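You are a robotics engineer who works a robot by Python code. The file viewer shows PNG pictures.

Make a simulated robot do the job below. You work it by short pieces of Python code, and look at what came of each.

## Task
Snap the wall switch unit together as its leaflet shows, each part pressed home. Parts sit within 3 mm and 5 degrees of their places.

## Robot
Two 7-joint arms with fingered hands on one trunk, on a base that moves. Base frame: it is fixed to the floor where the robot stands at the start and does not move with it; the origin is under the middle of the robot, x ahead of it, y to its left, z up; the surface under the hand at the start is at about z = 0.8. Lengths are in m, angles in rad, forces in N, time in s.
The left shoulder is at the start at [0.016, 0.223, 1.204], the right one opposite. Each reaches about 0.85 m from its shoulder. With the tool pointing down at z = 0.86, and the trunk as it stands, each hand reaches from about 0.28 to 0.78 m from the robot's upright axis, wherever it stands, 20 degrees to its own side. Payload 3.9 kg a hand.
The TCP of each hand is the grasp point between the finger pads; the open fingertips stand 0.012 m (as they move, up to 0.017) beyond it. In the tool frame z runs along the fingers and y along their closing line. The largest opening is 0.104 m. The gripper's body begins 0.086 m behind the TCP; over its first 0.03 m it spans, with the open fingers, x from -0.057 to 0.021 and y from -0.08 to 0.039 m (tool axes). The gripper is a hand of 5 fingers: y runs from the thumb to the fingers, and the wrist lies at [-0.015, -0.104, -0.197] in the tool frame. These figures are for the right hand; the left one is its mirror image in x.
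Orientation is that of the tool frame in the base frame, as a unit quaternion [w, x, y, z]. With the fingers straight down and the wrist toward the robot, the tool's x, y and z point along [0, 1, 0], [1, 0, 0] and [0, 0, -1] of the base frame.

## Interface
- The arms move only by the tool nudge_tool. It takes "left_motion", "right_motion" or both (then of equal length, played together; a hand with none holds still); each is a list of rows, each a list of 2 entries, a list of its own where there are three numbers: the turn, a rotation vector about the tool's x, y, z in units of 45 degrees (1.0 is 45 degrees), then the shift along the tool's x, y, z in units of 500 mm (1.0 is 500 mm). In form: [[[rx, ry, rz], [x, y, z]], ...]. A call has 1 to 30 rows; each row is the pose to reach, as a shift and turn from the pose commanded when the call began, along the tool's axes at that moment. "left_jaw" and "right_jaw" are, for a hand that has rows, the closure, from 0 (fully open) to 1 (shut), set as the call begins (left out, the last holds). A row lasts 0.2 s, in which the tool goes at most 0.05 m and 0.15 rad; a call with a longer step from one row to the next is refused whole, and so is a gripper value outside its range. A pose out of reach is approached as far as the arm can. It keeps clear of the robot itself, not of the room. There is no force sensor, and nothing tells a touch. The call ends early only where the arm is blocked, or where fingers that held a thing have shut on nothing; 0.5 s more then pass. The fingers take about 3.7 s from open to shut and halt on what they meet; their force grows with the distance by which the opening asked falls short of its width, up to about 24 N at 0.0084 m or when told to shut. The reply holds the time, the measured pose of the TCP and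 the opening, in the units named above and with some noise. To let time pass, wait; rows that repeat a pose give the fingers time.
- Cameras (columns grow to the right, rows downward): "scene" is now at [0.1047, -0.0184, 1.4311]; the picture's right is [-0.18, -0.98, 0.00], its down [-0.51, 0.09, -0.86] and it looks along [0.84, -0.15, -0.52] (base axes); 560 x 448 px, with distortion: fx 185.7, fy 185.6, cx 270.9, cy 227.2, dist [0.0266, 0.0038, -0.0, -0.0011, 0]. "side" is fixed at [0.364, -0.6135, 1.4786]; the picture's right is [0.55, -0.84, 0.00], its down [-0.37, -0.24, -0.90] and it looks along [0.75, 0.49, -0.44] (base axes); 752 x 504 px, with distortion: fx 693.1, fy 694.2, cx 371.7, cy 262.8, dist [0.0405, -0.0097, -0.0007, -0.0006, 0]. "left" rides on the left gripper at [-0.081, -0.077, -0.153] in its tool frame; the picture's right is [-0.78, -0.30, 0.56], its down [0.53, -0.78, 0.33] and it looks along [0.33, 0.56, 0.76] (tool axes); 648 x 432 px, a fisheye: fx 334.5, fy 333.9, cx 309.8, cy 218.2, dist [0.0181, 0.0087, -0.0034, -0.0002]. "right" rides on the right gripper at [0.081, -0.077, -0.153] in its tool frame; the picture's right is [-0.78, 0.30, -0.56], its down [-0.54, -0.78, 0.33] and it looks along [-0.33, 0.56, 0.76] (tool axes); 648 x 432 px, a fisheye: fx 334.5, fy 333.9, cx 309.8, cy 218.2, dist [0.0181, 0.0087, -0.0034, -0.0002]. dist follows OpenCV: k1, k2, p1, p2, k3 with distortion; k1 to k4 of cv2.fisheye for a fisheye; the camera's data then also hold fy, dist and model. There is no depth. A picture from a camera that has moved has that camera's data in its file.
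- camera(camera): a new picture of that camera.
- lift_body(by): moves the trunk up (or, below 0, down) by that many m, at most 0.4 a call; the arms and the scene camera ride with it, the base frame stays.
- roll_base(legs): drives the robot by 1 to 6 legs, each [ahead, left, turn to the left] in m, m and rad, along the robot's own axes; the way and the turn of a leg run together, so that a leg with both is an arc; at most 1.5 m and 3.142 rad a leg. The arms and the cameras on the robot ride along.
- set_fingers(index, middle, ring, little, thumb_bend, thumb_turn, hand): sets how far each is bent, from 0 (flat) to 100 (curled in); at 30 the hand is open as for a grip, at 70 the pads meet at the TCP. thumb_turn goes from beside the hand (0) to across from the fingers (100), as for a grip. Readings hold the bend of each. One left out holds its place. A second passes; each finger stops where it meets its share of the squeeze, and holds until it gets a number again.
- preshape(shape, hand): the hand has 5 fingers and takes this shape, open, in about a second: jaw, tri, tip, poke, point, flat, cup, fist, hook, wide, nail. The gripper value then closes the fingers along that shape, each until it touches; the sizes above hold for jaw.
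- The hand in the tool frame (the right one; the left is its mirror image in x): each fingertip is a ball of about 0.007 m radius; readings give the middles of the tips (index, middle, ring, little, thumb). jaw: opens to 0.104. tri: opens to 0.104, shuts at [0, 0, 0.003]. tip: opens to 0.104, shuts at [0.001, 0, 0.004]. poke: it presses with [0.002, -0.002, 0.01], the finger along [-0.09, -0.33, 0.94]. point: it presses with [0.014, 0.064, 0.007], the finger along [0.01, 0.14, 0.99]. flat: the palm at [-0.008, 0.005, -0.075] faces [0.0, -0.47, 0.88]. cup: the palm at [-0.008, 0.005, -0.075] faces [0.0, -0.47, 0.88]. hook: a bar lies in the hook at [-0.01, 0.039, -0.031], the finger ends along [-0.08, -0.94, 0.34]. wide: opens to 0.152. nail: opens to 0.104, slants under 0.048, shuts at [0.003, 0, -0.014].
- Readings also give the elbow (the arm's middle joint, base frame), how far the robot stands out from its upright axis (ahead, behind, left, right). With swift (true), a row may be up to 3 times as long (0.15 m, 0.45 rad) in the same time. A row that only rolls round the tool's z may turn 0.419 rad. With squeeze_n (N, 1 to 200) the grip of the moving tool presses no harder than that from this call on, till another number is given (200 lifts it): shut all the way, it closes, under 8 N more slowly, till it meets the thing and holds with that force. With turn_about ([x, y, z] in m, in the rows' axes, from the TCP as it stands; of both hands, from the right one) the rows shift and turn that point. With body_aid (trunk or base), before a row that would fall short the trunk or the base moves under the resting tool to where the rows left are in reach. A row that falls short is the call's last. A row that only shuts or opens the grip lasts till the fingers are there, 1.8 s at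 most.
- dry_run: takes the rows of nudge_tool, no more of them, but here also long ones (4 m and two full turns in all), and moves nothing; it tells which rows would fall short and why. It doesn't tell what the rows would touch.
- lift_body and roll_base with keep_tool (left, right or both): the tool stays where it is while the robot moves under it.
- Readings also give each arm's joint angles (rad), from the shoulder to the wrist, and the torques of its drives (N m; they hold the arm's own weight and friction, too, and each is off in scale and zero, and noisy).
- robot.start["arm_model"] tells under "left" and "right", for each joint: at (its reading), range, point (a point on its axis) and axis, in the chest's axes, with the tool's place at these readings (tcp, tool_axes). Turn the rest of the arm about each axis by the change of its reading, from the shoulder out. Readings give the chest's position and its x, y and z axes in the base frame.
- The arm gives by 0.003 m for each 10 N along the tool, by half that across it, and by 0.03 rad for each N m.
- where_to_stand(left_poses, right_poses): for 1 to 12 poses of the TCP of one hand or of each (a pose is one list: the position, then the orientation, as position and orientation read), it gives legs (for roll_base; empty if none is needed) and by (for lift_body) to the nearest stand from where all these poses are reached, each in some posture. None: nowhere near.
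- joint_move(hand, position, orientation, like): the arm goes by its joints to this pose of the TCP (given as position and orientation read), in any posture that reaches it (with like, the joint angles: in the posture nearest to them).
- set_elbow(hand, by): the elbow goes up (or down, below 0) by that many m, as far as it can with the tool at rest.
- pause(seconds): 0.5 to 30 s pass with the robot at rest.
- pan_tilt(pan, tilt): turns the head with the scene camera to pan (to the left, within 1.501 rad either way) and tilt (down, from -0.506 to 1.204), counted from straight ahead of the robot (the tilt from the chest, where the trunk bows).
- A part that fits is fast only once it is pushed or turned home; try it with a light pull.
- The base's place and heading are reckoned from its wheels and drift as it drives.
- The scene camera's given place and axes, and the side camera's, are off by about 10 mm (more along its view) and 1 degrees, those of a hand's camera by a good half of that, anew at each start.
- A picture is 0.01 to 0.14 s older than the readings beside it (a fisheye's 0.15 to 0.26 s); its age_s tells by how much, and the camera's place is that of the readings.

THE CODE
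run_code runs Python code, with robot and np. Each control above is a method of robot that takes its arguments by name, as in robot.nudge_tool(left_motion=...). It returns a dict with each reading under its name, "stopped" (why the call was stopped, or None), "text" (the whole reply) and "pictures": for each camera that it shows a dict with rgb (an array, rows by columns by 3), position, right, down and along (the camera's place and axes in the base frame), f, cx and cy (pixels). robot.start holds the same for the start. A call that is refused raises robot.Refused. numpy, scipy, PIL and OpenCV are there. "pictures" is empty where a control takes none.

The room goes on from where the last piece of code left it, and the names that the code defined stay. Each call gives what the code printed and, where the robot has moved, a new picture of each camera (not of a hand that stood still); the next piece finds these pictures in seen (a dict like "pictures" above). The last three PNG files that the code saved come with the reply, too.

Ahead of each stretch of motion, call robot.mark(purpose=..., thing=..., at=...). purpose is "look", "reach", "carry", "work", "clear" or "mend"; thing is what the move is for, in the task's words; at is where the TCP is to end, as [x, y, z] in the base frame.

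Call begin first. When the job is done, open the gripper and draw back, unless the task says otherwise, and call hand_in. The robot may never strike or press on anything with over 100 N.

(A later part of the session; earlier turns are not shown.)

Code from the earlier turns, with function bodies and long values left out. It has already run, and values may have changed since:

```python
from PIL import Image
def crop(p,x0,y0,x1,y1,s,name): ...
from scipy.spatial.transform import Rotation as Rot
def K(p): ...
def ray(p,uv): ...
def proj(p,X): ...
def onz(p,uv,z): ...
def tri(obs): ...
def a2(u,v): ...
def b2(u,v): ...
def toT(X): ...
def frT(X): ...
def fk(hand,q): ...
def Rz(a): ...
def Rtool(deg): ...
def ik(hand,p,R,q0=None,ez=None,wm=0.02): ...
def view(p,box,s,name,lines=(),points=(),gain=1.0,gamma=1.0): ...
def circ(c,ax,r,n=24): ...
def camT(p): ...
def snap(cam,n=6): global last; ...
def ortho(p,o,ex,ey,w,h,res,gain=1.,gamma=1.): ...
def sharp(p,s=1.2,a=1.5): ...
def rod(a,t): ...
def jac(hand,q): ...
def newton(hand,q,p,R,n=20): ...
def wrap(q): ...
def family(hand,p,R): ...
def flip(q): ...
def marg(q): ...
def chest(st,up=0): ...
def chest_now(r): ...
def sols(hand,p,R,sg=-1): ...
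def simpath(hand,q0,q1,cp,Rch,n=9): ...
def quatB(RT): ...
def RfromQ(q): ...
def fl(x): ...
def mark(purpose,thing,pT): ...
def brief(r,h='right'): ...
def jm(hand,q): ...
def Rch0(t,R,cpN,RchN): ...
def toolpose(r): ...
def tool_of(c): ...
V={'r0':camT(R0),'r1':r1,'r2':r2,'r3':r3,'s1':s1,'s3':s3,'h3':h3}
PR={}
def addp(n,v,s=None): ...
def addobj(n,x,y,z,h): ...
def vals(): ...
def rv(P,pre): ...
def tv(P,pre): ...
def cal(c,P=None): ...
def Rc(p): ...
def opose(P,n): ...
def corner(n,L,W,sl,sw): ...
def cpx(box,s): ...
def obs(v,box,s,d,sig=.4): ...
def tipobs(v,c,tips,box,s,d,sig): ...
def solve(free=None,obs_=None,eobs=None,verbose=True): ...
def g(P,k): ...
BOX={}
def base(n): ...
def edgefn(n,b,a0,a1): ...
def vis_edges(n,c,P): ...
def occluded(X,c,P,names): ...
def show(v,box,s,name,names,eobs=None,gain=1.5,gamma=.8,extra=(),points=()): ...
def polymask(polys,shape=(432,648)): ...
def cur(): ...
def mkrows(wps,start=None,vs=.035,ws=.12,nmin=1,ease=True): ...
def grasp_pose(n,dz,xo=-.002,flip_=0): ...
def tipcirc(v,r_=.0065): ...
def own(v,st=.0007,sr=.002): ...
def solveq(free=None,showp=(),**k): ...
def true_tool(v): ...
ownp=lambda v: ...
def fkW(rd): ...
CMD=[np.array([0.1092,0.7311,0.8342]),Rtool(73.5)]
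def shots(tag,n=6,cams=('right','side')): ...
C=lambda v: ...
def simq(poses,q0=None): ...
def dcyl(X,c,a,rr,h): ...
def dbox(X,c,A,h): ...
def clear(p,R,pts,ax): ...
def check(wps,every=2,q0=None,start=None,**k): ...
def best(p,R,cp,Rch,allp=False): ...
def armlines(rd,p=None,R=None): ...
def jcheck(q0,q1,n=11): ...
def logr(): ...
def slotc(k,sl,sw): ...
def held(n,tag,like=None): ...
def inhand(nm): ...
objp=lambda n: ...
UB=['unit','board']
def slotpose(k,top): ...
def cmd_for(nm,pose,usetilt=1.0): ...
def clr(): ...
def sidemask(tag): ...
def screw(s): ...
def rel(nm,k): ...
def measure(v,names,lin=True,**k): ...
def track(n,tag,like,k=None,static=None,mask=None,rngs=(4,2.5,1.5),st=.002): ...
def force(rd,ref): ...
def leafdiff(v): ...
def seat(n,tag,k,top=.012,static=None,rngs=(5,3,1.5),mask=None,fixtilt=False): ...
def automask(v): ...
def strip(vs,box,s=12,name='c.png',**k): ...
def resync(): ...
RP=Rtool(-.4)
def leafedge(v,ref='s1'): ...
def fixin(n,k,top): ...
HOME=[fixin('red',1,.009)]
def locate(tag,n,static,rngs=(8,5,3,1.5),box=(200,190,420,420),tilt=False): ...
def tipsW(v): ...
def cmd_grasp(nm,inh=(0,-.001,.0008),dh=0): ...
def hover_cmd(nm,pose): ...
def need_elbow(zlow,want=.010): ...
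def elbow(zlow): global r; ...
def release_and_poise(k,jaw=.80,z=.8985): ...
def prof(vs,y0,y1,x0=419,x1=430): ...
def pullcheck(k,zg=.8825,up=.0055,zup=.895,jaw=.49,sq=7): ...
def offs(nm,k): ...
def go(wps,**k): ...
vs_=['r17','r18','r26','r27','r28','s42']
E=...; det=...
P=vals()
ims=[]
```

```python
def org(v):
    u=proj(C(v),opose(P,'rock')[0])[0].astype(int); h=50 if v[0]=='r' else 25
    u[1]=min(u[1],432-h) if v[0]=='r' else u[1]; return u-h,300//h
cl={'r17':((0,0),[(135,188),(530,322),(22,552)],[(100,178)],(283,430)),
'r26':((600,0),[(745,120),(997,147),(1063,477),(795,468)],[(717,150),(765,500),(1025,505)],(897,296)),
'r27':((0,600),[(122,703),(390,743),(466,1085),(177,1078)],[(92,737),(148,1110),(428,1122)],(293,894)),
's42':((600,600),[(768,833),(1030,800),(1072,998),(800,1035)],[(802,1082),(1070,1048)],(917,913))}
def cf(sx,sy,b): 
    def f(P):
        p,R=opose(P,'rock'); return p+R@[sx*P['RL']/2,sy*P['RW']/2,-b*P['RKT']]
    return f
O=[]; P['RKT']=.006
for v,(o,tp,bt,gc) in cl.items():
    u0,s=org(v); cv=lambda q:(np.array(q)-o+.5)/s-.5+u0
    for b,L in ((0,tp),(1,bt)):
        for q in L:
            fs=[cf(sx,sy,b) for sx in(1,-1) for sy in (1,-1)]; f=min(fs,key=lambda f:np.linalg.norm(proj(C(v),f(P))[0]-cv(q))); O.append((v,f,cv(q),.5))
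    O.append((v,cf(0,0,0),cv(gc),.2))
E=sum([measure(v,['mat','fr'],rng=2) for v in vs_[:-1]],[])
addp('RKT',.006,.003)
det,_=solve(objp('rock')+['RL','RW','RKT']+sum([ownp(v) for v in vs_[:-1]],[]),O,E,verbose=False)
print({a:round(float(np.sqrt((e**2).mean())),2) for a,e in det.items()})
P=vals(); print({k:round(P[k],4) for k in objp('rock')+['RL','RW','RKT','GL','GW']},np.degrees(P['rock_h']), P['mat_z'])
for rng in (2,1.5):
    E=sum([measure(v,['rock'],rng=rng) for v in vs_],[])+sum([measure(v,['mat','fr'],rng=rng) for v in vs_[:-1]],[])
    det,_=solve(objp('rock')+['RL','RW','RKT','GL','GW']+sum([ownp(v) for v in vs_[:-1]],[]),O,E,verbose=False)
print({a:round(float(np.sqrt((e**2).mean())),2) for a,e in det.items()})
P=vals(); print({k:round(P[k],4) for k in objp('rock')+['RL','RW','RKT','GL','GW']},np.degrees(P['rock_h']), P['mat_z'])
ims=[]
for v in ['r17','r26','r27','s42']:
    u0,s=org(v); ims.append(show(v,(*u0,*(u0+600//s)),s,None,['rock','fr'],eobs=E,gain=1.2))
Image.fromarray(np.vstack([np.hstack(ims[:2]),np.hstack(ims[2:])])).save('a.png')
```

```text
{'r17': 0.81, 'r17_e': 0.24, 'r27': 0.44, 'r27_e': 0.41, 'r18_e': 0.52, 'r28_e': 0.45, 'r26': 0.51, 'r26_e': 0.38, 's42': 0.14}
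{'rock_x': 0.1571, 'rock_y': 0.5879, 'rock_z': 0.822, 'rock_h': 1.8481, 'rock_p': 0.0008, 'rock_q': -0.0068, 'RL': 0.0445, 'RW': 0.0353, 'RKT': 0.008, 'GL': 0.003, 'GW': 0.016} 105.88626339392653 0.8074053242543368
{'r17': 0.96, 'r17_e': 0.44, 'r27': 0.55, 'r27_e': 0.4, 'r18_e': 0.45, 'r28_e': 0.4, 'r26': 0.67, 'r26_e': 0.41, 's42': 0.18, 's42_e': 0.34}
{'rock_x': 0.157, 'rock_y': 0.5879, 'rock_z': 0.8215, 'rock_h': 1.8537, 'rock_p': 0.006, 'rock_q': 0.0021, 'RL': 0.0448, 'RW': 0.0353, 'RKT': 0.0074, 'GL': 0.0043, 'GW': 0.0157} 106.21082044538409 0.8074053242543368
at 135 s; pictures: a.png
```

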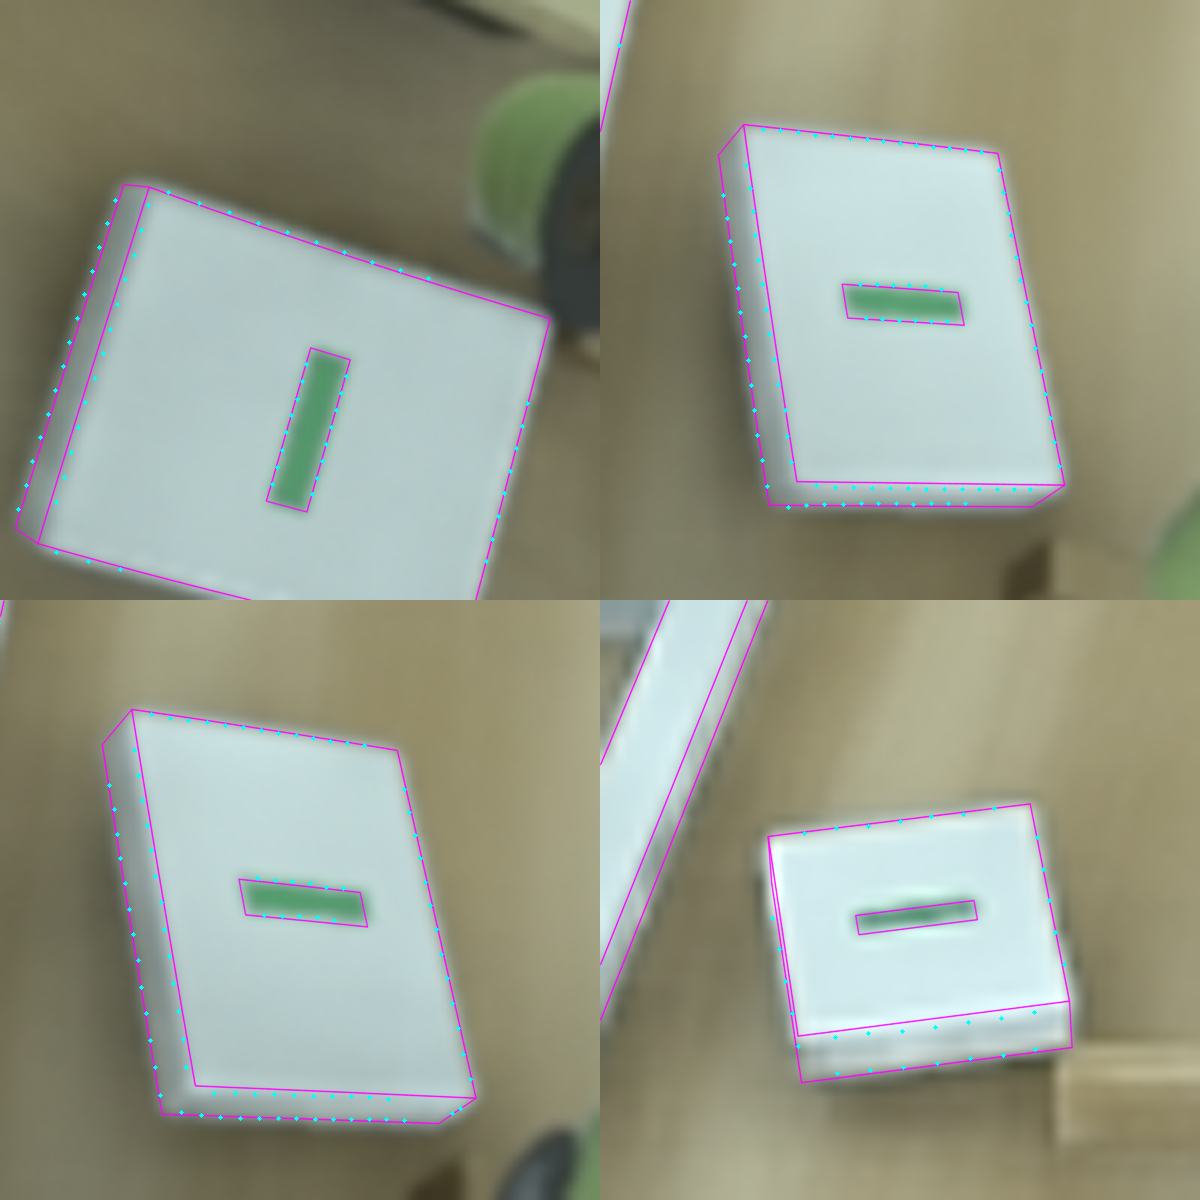

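```python
print([(round(np.degrees(np.arctan2(l['cmd'][1][1,1],l['cmd'][1][0,1]))),l['cmd'][0].round(3).tolist(),np.round(l['right_joint angles'],2).tolist()) for l in [V[v]['rd'] for v in ('r17','r26','r34')]])
BOX['st1']=[('S1L','STW',0.0,lambda P:-P['STH'],'box')]; BOX['st2']=[('S1L','STW',0.0,lambda P:-P['STH'],'box')]; BOX['st3']=[('S3L','STW',0.0,lambda P:-P['STH'],'box')]
addp('S1L',.08,.01); addp('S3L',.05,.01); addp('STW',.004,.002); addp('STH',.009,.003)
c=C('s42'); cv=lambda q:(np.array(q)+.5)/6-.5+[180,310]
for q in [(758,540),(1060,560),(855,182),(1127,193),(218,722),(420,735),(1025,243)]: print(q,onz(c,cv(q),.8074))
for q in [(758,503),(1060,520),(855,148),(1127,158),(218,692),(420,702),(1027,180)]: print(q,onz(c,cv(q),.8174))
pg,Rg=grasp_pose('rock',.030,0)
W=[(np.r_[CMD[0][:2]+[.002,0],.91],RP),([.378,.9,.94],RP),([.375,.76,.945],Rtool(5)),([.25,.62,.925],Rtool(60)),(pg+[0,0,.03],Rg),(pg,Rg)]
check(W,every=2,vs=.045,ws=.14)
```

```text
[(12, [0.222, 0.608, 0.866], [1.81, 1.89, -2.23, 2.04, 0.75, -0.73, 0.93]), (72, [0.174, 0.506, 0.869], [1.98, 2.1, -2.16, 1.6, 2.0, -1.08, -1.31]), (105, [0.17, 0.712, 0.866], [1.61, 1.55, -2.06, 1.76, 2.2, -0.86, -1.41])]
(758, 540) [[0.1802 0.5606 0.8074]]
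(1060, 560) [[0.2594 0.5579 0.8074]]
(855, 182) [[0.181  0.7299 0.8074]]
(1127, 193) [[0.262  0.7296 0.8074]]
(218, 722) [[0.0601 0.4815 0.8074]]
(420, 735) [[0.1106 0.4801 0.8074]]
(1025, 243) [[0.2348 0.7015 0.8074]]
(758, 503) [[0.1803 0.563  0.8174]]
(1060, 520) [[0.2592 0.5615 0.8174]]
(855, 148) [[0.181  0.7328 0.8174]]
(1127, 158) [[0.2618 0.733  0.8174]]
(218, 692) [[0.0614 0.4807 0.8174]]
(420, 702) [[0.1113 0.4804 0.8174]]
(1027, 180) [[0.2336 0.7192 0.8174]]
0 [0.361 0.945 0.91 ] 0 [ 1.58  0.72 -1.88  1.33  0.96 -1.11  1.48] m 0.68 elb [0.13 0.67 1.2 ] (np.float64(0.029), 'fore') True
2 [0.378 0.871 0.942] 0 [ 1.65  0.92 -1.88  1.44  0.99 -1.09  1.35] m 0.68 elb [0.12 0.6  1.21] (np.float64(0.058), 'fore') True
4 [0.376 0.782 0.945] 3 [ 1.69  1.17 -1.9   1.56  1.   -1.    1.18] m 0.66 elb [0.09 0.53 1.21] (np.float64(0.07), 'cam') True
6 [0.355 0.705 0.943] 16 [ 1.71  1.43 -1.92  1.65  1.13 -0.83  0.77] m 0.65 elb [0.04 0.46 1.21] (np.float64(0.05), 'cam') True
8 [0.317 0.664 0.937] 32 [ 1.72  1.61 -1.92  1.71  1.39 -0.72  0.23] m 0.65 elb [-0.    0.42  1.2 ] (np.float64(0.09), 'cam') True
10 [0.278 0.636 0.931] 48 [ 1.72  1.74 -1.93  1.72  1.72 -0.73 -0.33] m 0.64 elb [-0.04  0.4   1.19] (np.float64(0.149), 'hand') True
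12 [0.243 0.617 0.923] 63 [ 1.75  1.81 -1.96  1.71  1.96 -0.84 -0.81] m 0.61 elb [-0.06  0.39  1.19] (np.float64(0.129), 'hand') True
14 [0.21  0.604 0.917] 79 [ 1.78  1.84 -1.99  1.68  2.09 -1.   -1.16] m 0.57 elb [-0.07  0.38  1.18] (np.float64(0.13), 'hand') True
16 [0.179 0.594 0.907] 95 [ 1.79  1.85 -2.02  1.67  2.15 -1.15 -1.44] m 0.54 elb [-0.07  0.38  1.18] (np.float64(0.141), 'hand') True
18 [0.157 0.588 0.869] 106 [ 1.77  1.81 -2.15  1.64  2.2  -1.16 -1.68] m 0.42 elb [-0.06  0.39  1.18] (np.float64(0.138), 'hand') True
19 [0.157 0.588 0.852] 106 [ 1.77  1.78 -2.21  1.61  2.23 -1.1  -1.73] m 0.36 elb [-0.05  0.39  1.18] (np.float64(0.14), 'hand') True
at 135 s; pictures: none, as the robot has not moved
```

```python
mark('clear','blue module',np.r_[CMD[0][:2],.91])
go([(CMD[0]+[0,0,-.001],CMD[1])],jaw=.44)
pg,Rg=grasp_pose('rock',.020,0); pg=pg+[.0015,.0015,.0025]
mark('reach','rocker',pg-[0,0,.02])
W=[(np.r_[CMD[0][:2]+[.001,0],.912],RP),([.378,.9,.94],RP),([.372,.76,.945],Rtool(5)),([.25,.62,.92],Rtool(60)),(pg+[0,0,.03],Rg),(pg,Rg)]
go(W,vs=.045,ws=.14)
shots('43'); n43=locate('43','rock',['mat','fr'])
```

```text
t 136.0 stop None | right [0.3587 0.943  0.8811] ypr [-0.57  0.17 -0.19] w 0.0598 bend [48.0, 48.0, 96.0, 97.0, 46.0, 100.0] 
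  q [1.534, 0.705, -1.894, 1.312, 0.93, -1.08, 1.515] elb [0.139 0.669 1.186] tq [16.24, 2.93, 7.19, -0.83, -0.53, 0.32, 0.18] chest [-0.3517  0.8465  1.2062]
  rows 1 cmd [0.3586 0.9445 0.8843] cam err [ 0.3 -0.  -3. ] read err [ 0.1 -1.5 -3.2] deg [-0.14  0.29 -0.27] 
  tips [[0.008, 0.0355, 0.0045], [-0.0085, 0.0363, 0.0039], [-0.0006, -0.0377, 0.0035]]
t 140.5 stop None | right [0.1575 0.5888 0.8435] ypr [106.21   0.11  -0.23] w 0.0599 bend [48.0, 48.0, 95.0, 96.0, 45.0, 100.0] 
  q [1.782, 1.775, -2.243, 1.606, 2.236, -1.086, -1.737] elb [-0.047  0.392  1.185] tq [1.47, 0.25, 7.39, 0.55, 0.69, 0.07, 0.23] chest [-0.352   0.8436  1.2053]
  rows 20 cmd [0.1585 0.5894 0.844 ] cam err [ 0.2 -0.9 -0.7] read err [-1.1 -0.6 -0.5] deg [-0.26 -0.05 -0.06] 
  tips [[0.008, 0.0355, 0.0045], [-0.0085, 0.0363, 0.0039], [-0.0006, -0.0377, 0.0035]]
{'r43_e': 0.39} true-cmd [-0.6 -1.4 -0.8] rock@43 [0.1573 0.588  0.8208] 106.34 was [0.157  0.5879 0.8215] 106.21 inhand [ 0.6  0.2 22.5]
at 141 s; pictures: scene, right, side, a.png, b.png
```

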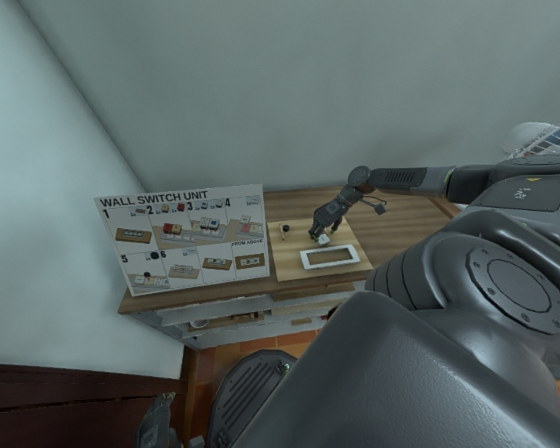

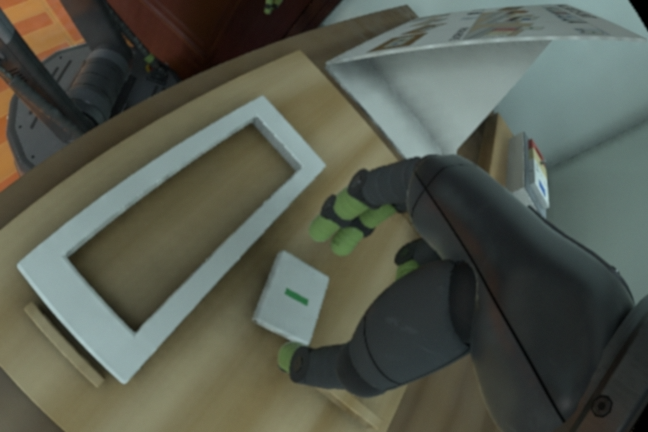

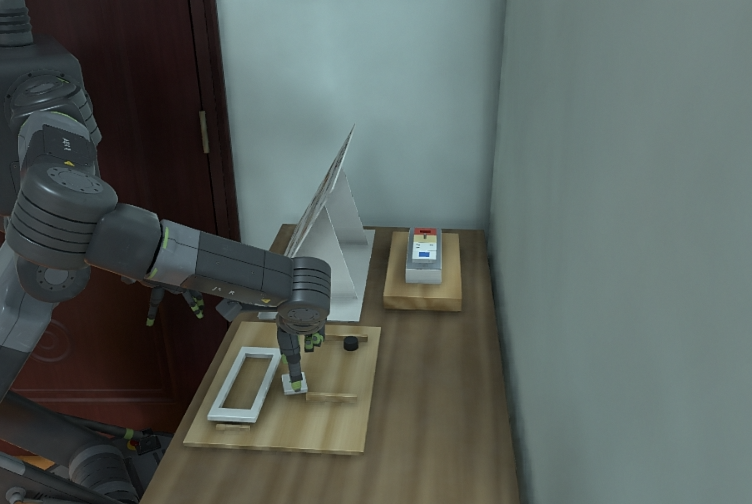

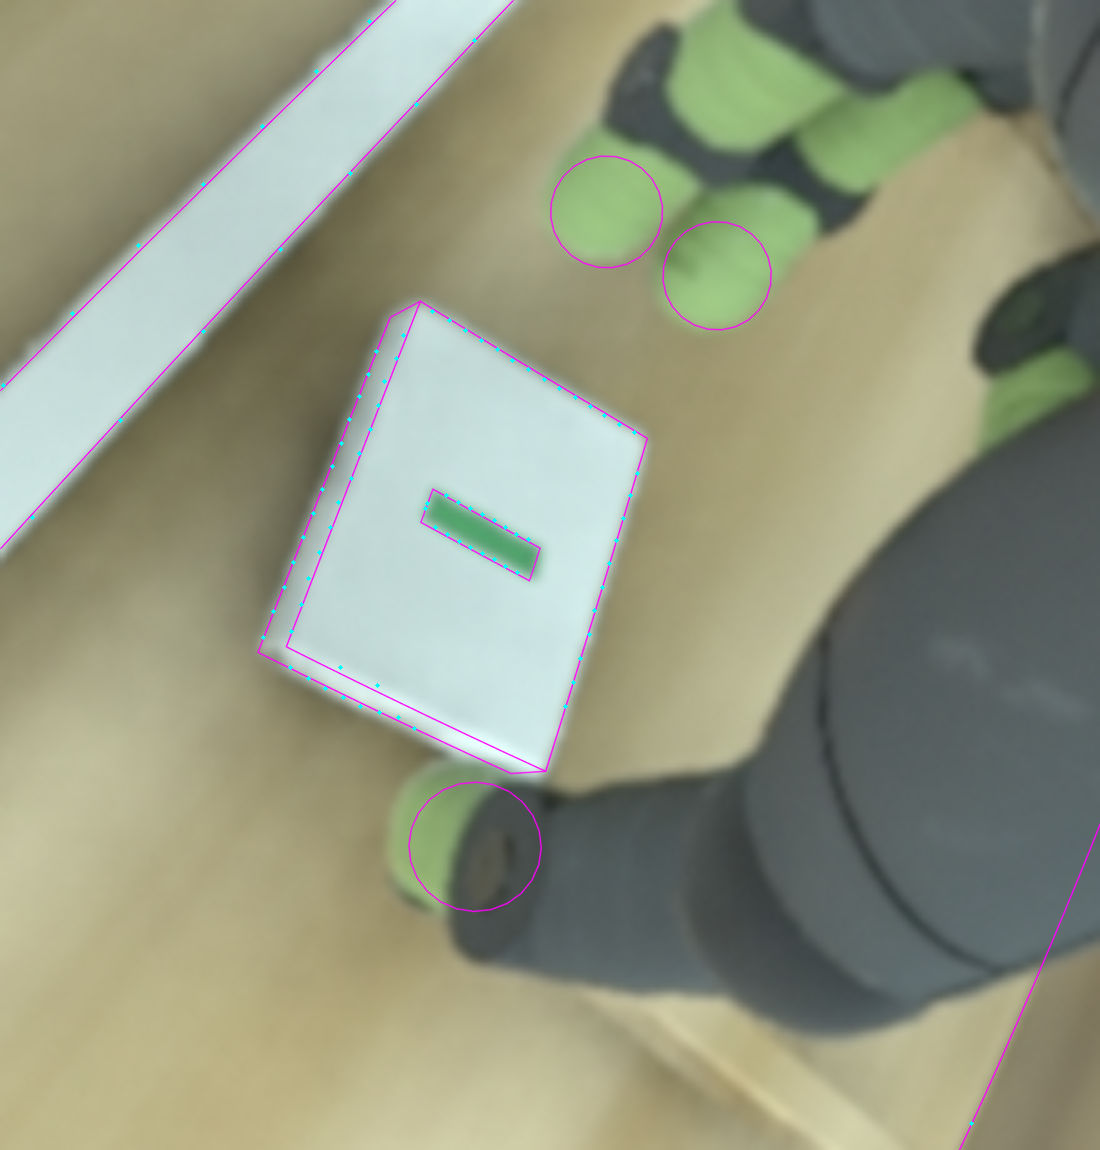

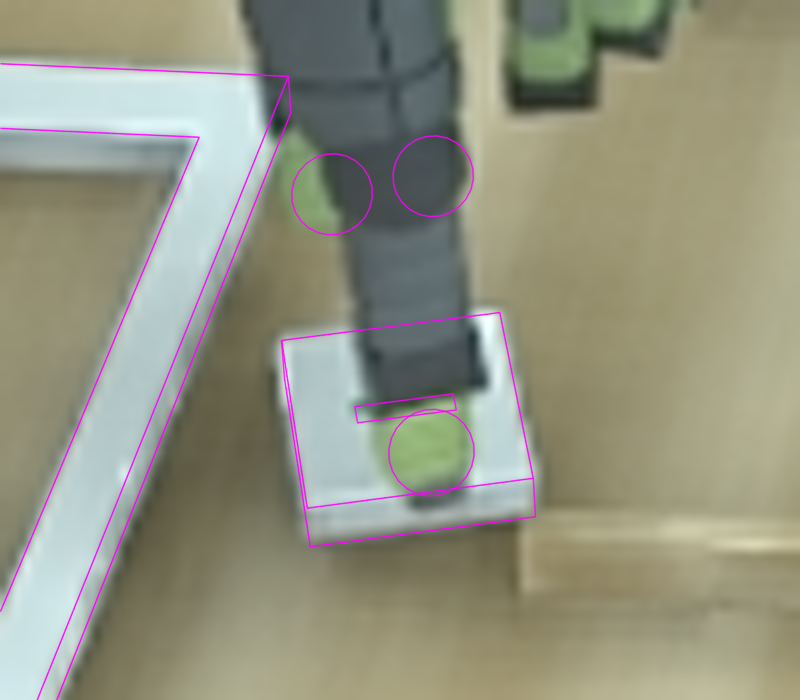

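```python
pg,Rg=cmd_grasp(n43,(0,-.001,.0015)); print(pg)
go([(pg,Rg)],nmin=3)
shots('44'); n44=locate('44','rock',['mat','fr'])
```

```text
[0.1576 0.5904 0.8231]
t 142.2 stop None | right [0.1571 0.5886 0.8213] ypr [106.2   -0.06  -0.25] w 0.0599 bend [48.0, 48.0, 95.0, 96.0, 45.0, 100.0] 
  q [1.639, 1.71, -2.22, 1.571, 2.339, -0.995, -1.829] elb [-0.029  0.403  1.194] tq [1.98, 1.53, 6.86, 0.23, 0.68, 0.16, 0.22] chest [-0.352   0.8436  1.2054]
  rows 3 cmd [0.1576 0.5904 0.8231] cam err [-0.1 -1.4 -1.5] read err [-0.5 -1.8 -1.8] deg [-0.32  0.06 -0.25] 
  tips [[0.008, 0.0355, 0.0045], [-0.0085, 0.0363, 0.0039], [-0.0006, -0.0377, 0.0035]]
{'r44_e': 0.46} true-cmd [-0.1 -1.9 -1.7] rock@44 [0.1571 0.5877 0.8211] 106.52 was [0.157  0.5879 0.8215] 106.21 inhand [ 0.6 -0.7  0.2]
at 142 s; pictures: scene, right, side, a.png, b.png
```

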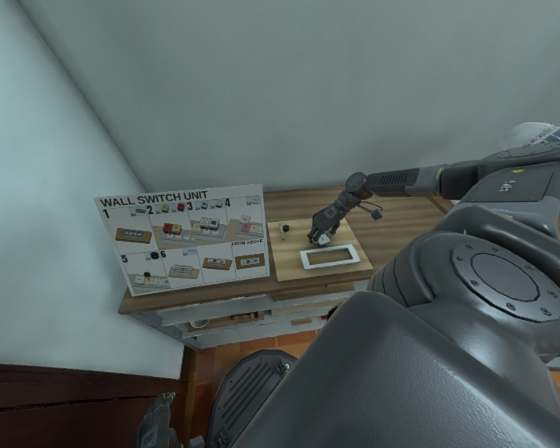

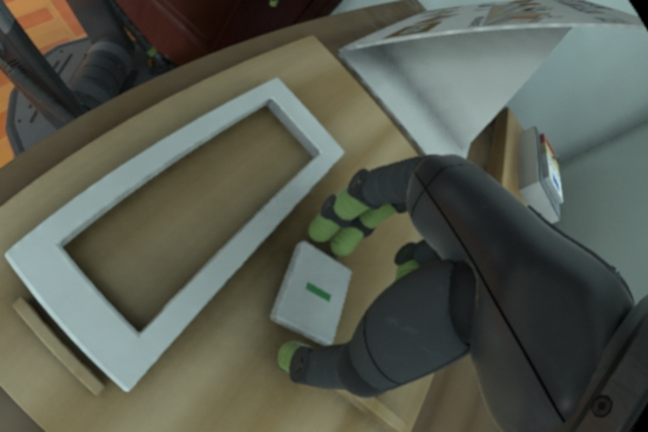

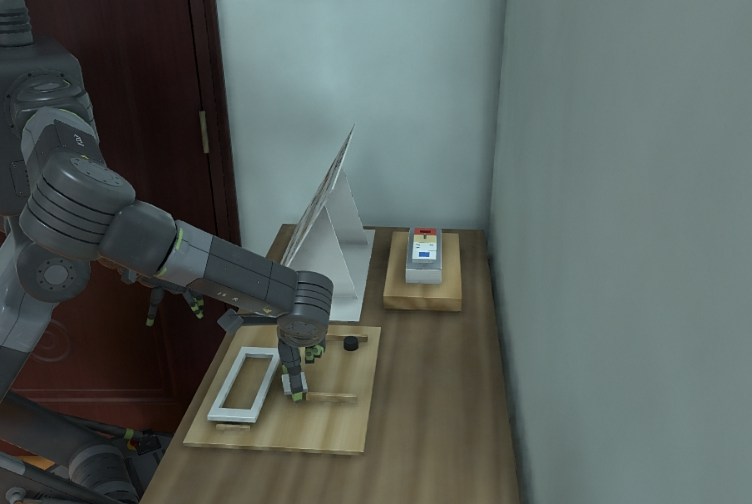

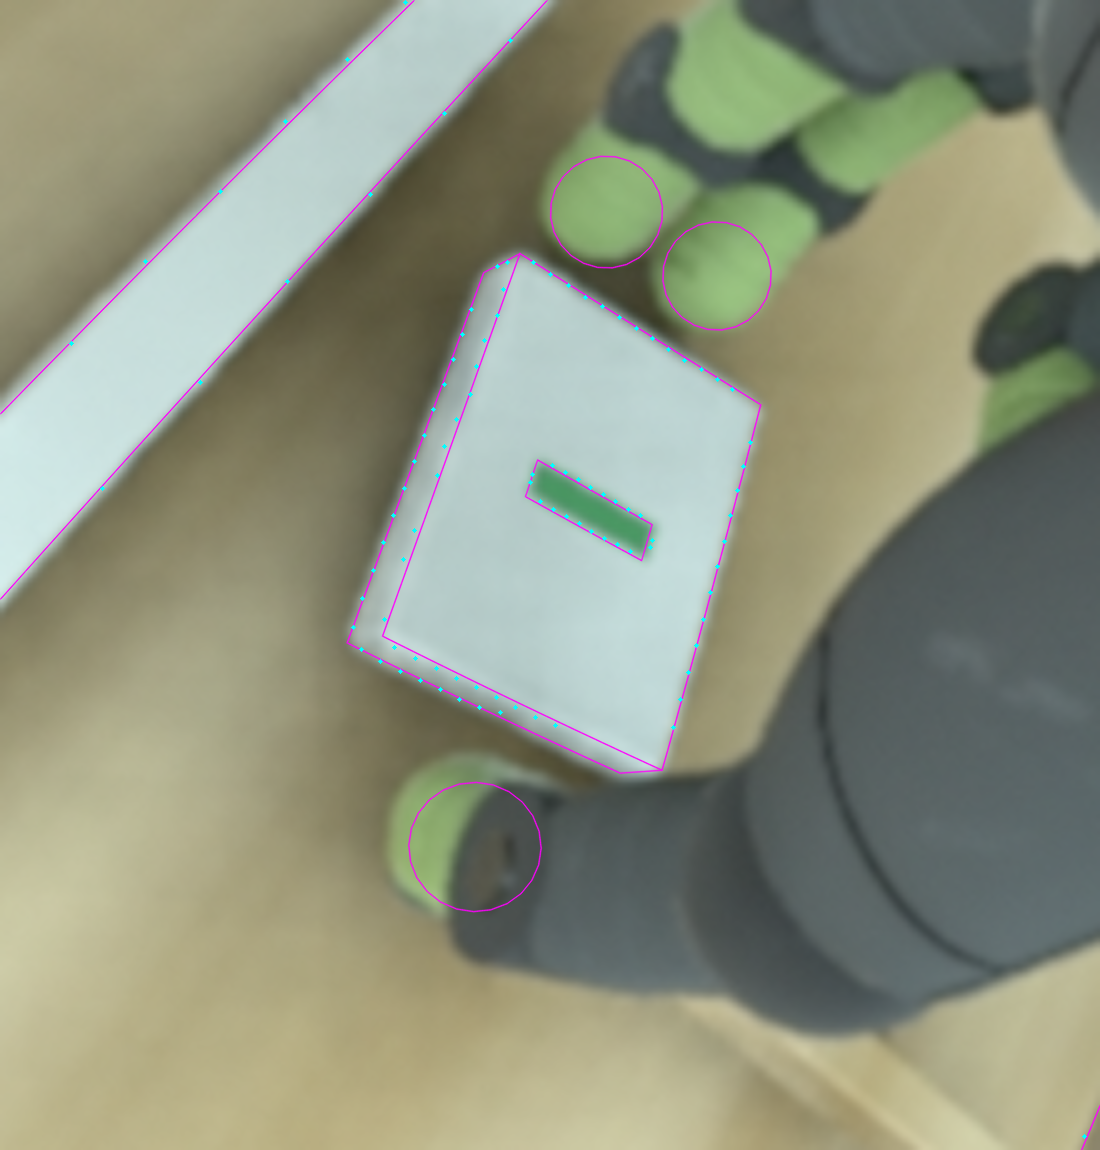

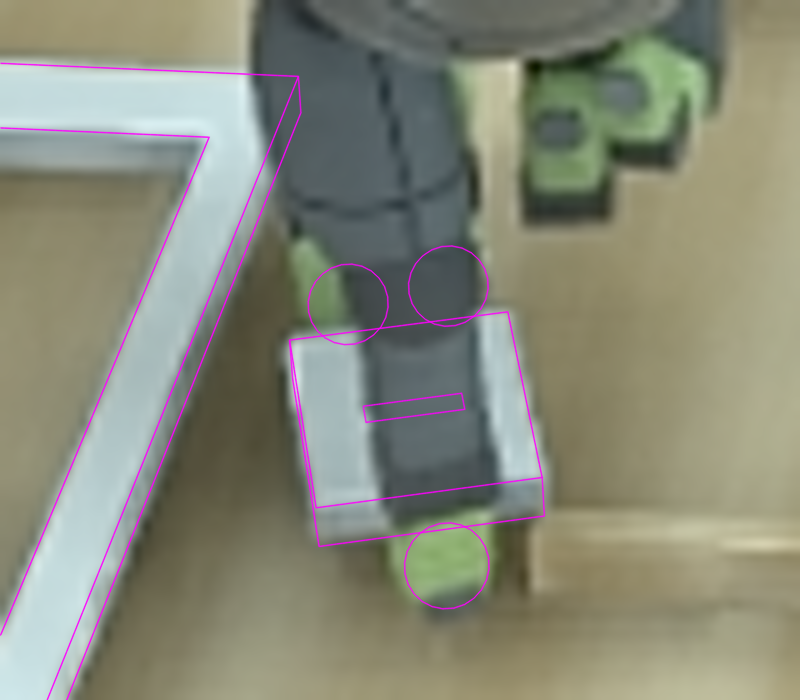

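```python
go([tuple(CMD)],jaw=1.0,sq=9)
shots('45'); n45=track('rock','45',n44,None,['mat','fr'])
a,A=inhand(n45); print((a*1000).round(1),Rot.from_matrix(opose(vals(),n45)[1]).as_euler('ZYX',degrees=True))
ph,Rh=hover_cmd(n45,slotpose(1,.009+.014+.010)); print(ph)
W=[(CMD[0]+[0,0,.04],CMD[1]),([.25,.62,.925],Rtool(60)),([.375,.76,.945],Rtool(5)),([.385,.93,.945],RP),([.375,1.03,.94],RP),(ph+[.003,0,.025],Rh),(ph,Rh)]
check(W,every=1,vs=.045,ws=.14)
print([(v,V[v]['rd']['cmd'][0].round(4),np.round(V[v]['rd']['right_joint angles'],2)) for v in ('r7','r8','r11','r14','r16')])
```

```text
t 144.0 stop None | right [0.1572 0.5887 0.8213] ypr [106.2   -0.06  -0.25] w 0.0383 bend [56.0, 56.0, 99.0, 100.0, 53.0, 100.0] 
  q [1.639, 1.71, -2.22, 1.571, 2.339, -0.993, -1.829] elb [-0.029  0.403  1.194] tq [2.19, 1.92, 6.78, -0.09, 0.75, 0.07, 0.19] chest [-0.352   0.8436  1.2054]
  rows 1 cmd [0.1576 0.5904 0.8231] cam err [-0.1 -1.3 -1.6] read err [-0.4 -1.7 -1.8] deg [-0.32  0.06 -0.23] 
  tips [[0.0099, 0.0246, 0.0043], [-0.0089, 0.0249, 0.0036], [0.0002, -0.0301, 0.0031]]
{'r45_e': 0.38, 's45_e': 0.44} true-cmd [-0.  -1.1 -1.7]
[ 0.9 -1.7  0.3] [105.0253   2.3825  -2.0504]
[0.3605 1.0581 0.9029]
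0 [0.158 0.59  0.847] 106 [ 1.66  1.75 -2.14  1.61  2.27 -1.07 -1.75] m 0.42 elb [-0.04  0.39  1.19] (np.float64(0.138), 'hand') True
1 [0.165 0.593 0.885] 102 [ 1.68  1.81 -2.03  1.66  2.21 -1.13 -1.6 ] m 0.54 elb [-0.06  0.38  1.19] (np.float64(0.137), 'hand') True
2 [0.18  0.597 0.899] 95 [ 1.69  1.82 -1.98  1.67  2.19 -1.09 -1.45] m 0.58 elb [-0.06  0.38  1.19] (np.float64(0.139), 'hand') True
3 [0.195 0.602 0.907] 87 [ 1.69  1.83 -1.96  1.68  2.16 -1.03 -1.31] m 0.61 elb [-0.06  0.38  1.19] (np.float64(0.133), 'hand') True
4 [0.21  0.607 0.914] 79 [ 1.68  1.82 -1.93  1.69  2.12 -0.96 -1.16] m 0.63 elb [-0.06  0.38  1.19] (np.float64(0.127), 'hand') True
5 [0.226 0.612 0.919] 71 [ 1.67  1.81 -1.91  1.7   2.06 -0.88 -0.99] m 0.66 elb [-0.06  0.38  1.19] (np.float64(0.125), 'hand') True
6 [0.243 0.618 0.923] 63 [ 1.65  1.79 -1.88  1.71  1.98 -0.81 -0.8 ] m 0.69 elb [-0.05  0.39  1.2 ] (np.float64(0.128), 'hand') True
7 [0.26  0.624 0.928] 55 [ 1.62  1.77 -1.85  1.72  1.88 -0.76 -0.59] m 0.71 elb [-0.05  0.39  1.2 ] (np.float64(0.138), 'hand') True
8 [0.277 0.634 0.931] 48 [ 1.6   1.73 -1.82  1.73  1.73 -0.71 -0.33] m 0.74 elb [-0.03  0.4   1.2 ] (np.float64(0.15), 'hand') True
9 [0.293 0.647 0.935] 40 [ 1.59  1.68 -1.8   1.74  1.56 -0.7  -0.04] m 0.77 elb [-0.02  0.4   1.2 ] (np.float64(0.124), 'cam') True
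10 [0.31  0.663 0.937] 32 [ 1.58  1.62 -1.78  1.74  1.38 -0.72  0.25] m 0.77 elb [-0.    0.41  1.2 ] (np.float64(0.092), 'cam') True
11 [0.326 0.681 0.94 ] 24 [ 1.58  1.55 -1.78  1.73  1.22 -0.78  0.53] m 0.79 elb [0.01 0.43 1.2 ] (np.float64(0.063), 'cam') True
12 [0.344 0.704 0.943] 16 [ 1.59  1.45 -1.78  1.7   1.1  -0.86  0.78] m 0.79 elb [0.04 0.45 1.2 ] (np.float64(0.043), 'cam') True
13 [0.363 0.735 0.945] 8 [ 1.59  1.32 -1.77  1.63  1.02 -0.95  0.99] m 0.79 elb [0.07 0.48 1.2 ] (np.float64(0.052), 'cam') True
14 [0.38  0.776 0.945] 4 [ 1.59  1.18 -1.77  1.54  0.99 -1.02  1.12] m 0.8 elb [0.09 0.52 1.2 ] (np.float64(0.073), 'cam') True
15 [0.385 0.82  0.945] 2 [ 1.58  1.05 -1.76  1.47  0.98 -1.07  1.21] m 0.8 elb [0.11 0.56 1.2 ] (np.float64(0.07), 'wrist') True
16 [0.387 0.863 0.945] 0 [ 1.58  0.93 -1.76  1.4   0.97 -1.12  1.27] m 0.81 elb [0.12 0.6  1.2 ] (np.float64(0.063), 'fore') True
17 [0.386 0.907 0.945] 0 [ 1.57  0.81 -1.75  1.31  0.97 -1.15  1.31] m 0.82 elb [0.13 0.64 1.2 ] (np.float64(0.056), 'fore') True
18 [0.384 0.951 0.945] 0 [ 1.56  0.68 -1.74  1.21  0.98 -1.17  1.33] m 0.82 elb [0.13 0.68 1.2 ] (np.float64(0.043), 'elb') True
19 [0.382 0.995 0.943] 0 [ 1.55  0.55 -1.74  1.08  1.   -1.17  1.32] m 0.83 elb [0.13 0.72 1.19] (np.float64(0.04), 'elb') True
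20 [0.372 1.038 0.939] 0 [ 1.54  0.42 -1.73  0.96  1.   -1.18  1.33] m 0.83 elb [0.12 0.76 1.19] (np.float64(0.035), 'elb') True
21 [0.362 1.058 0.92 ] 0 [ 1.51  0.38 -1.74  0.94  0.96 -1.14  1.38] m 0.78 elb [0.12 0.77 1.18] (np.float64(0.022), 'elb') True
22 [0.361 1.058 0.903] 0 [ 1.48  0.37 -1.75  0.93  0.95 -1.12  1.4 ] m 0.77 elb [0.12 0.78 1.17] (np.float64(0.01), 'elb') True
[('r7', array([0.385, 0.89 , 0.945]), array([ 1.81,  0.81, -2.14,  1.37,  1.13, -0.98,  1.4 ])), ('r8', array([0.3577, 1.0608, 0.9025]), array([ 1.62,  0.31, -2.09,  0.91,  1.22, -1.01,  1.46])), ('r11', array([0.3583, 1.0574, 0.8799]), array([ 1.58,  0.31, -2.08,  0.9 ,  1.2 , -0.99,  1.48])), ('r14', array([0.3581, 1.0578, 0.872 ]), array([ 1.58,  0.32, -2.04,  0.89,  1.19, -1.  ,  1.46])), ('r16', array([0.359 , 1.0585, 0.8855]), array([ 1.57,  0.32, -2.05,  0.9 ,  1.16, -1.  ,  1.47]))]
at 144 s; pictures: scene, right, side, a.png, b.png
```

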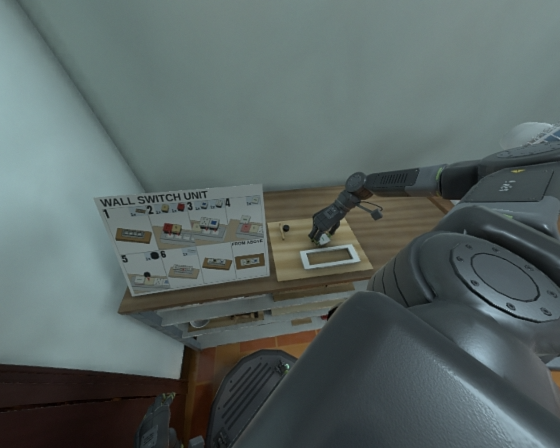

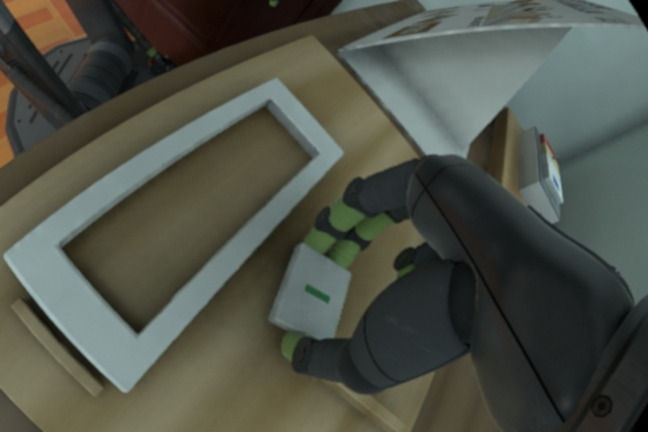

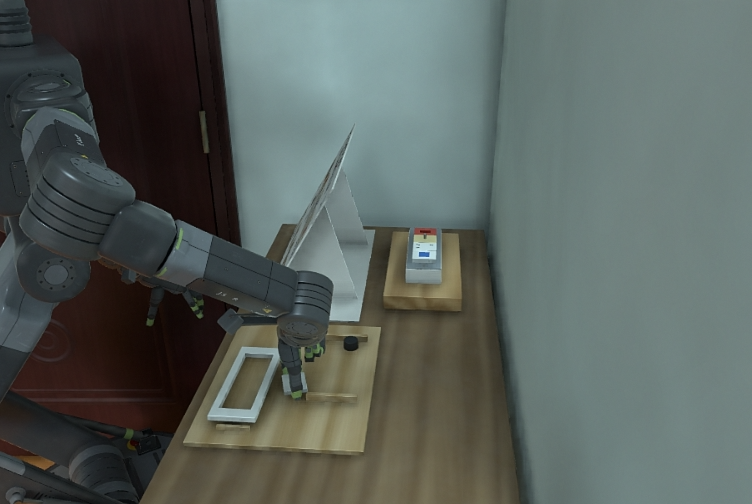

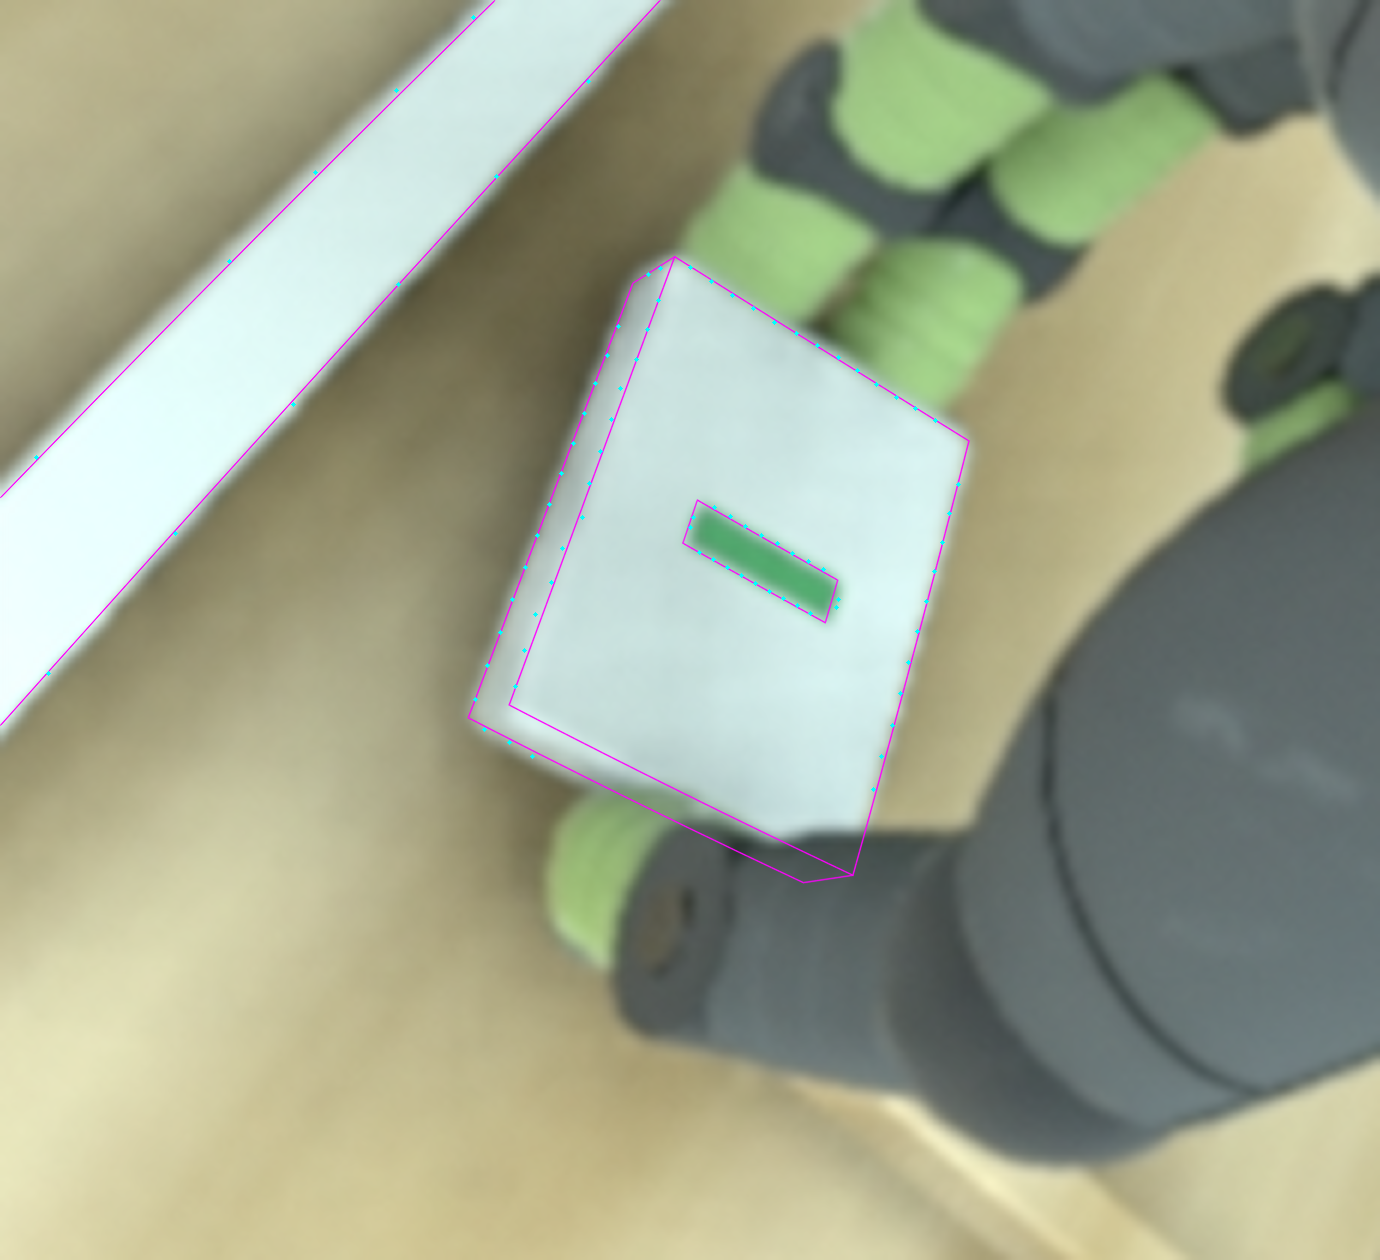

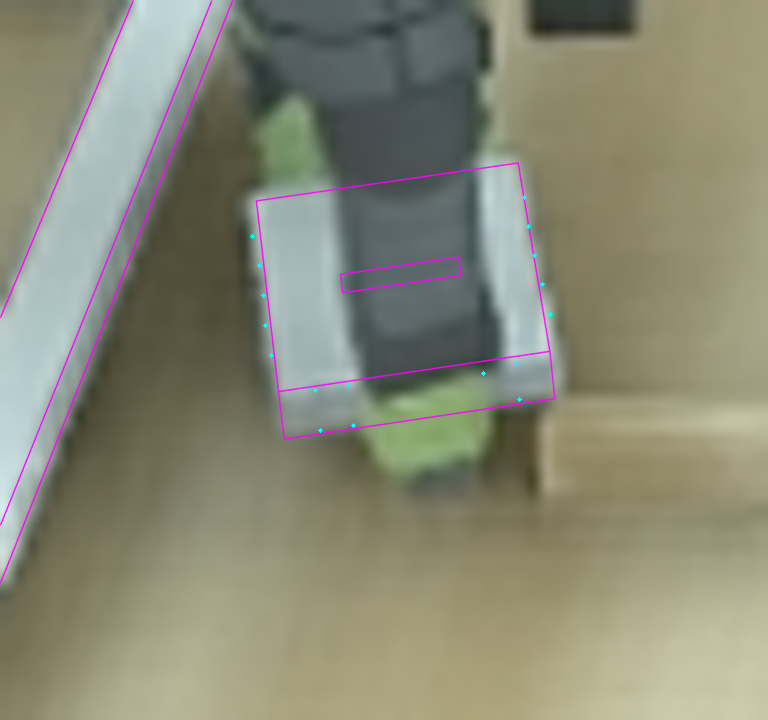

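```python
addp(n45+'_p',0,.1); addp(n45+'_q',0,.1); PR[n45+'_h'][0]=float(np.radians(105.6))
ph,Rh=hover_cmd(n45,slotpose(1,.009+.014+.019)); print(ph)
mark('carry','rocker',ph-[0,0,.025])
W=[(CMD[0]+[0,0,.04],CMD[1]),([.25,.62,.925],Rtool(60)),([.375,.76,.945],Rtool(5)),([.385,.93,.945],RP),([.375,1.03,.945],RP),(ph+[.003,0,.022],Rh),(ph,Rh)]
go(W,vs=.045,ws=.14)
print(clr()); elbow(.876)
def rel(nm,k):
    q,Q=opose(vals(),nm); p,R=slotpose(k,0); H={'rock':.014,'knob':.014,'fr':.0073}.get(base(nm)) or vals()['RH' if nm.startswith('red') else 'MH']
    print(nm,'top rel',((q-p)*1000).round(2),'bottom rel',((q+Q@[0,0,-H]-p)*1000).round(2),'ypr',Rot.from_matrix(R.T@Q).as_euler('ZYX',degrees=True).round(2),'inhand',(inhand(nm)[0]*1000).round(2))
shots('46'); n46=track('rock','46',n45,1,UB+HOME,rngs=(6,4,2.5,1.5))
```

```text
[0.3605 1.0581 0.9119]
t 149.6 stop None | right [0.3603 1.0556 0.9096] ypr [-0.34 -0.14  0.08] w 0.0387 bend [56.0, 56.0, 100.0, 100.0, 53.0, 100.0] 
  q [1.485, 0.382, -1.721, 0.944, 0.951, -1.168, 1.382] elb [0.121 0.775 1.17 ] tq [19.46, 3.14, 6.18, -0.3, -0.6, 0.4, 0.2] chest [-0.3516  0.8466  1.2042]
  rows 23 cmd [0.3605 1.0581 0.9119] cam err [ 0.2 -0.3 -2.8] read err [-0.3 -2.4 -2.3] deg [ 0.05 -0.14 -0.21] 
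  tips [[0.0082, 0.0251, 0.0037], [-0.0089, 0.0249, 0.0036], [0.0002, -0.0301, 0.0031]]
(np.float64(0.014), 'elb')
clearance at low pose now -0.007 raise by 0.06
t 151.0 stop None | right [0.3601 1.056  0.9098] ypr [-0.34 -0.14  0.08] w 0.0387 bend [56.0, 56.0, 100.0, 100.0, 53.0, 100.0] 
  q [1.703, 0.284, -2.278, 0.939, 1.368, -0.934, 1.496] elb [0.114 0.803 1.233] tq [18.9, 2.82, 5.17, -3.51, -0.58, 0.26, 0.15] chest [-0.3513  0.8464  1.2079]
clearance at low pose now 0.011 raise by -0.001
{'r46_e': 0.5, 's46_e': 0.16} true-cmd [-1.2 -0.  -3.1]
rock@46 top rel [-1.63 -1.06 43.69] bottom rel [-1.78 -1.14 29.69] ypr [ 0.28  0.61 -0.31] inhand [ 0.68 -2.81 -1.03]
at 151 s; pictures: scene, right, side, a.png, b.png
```

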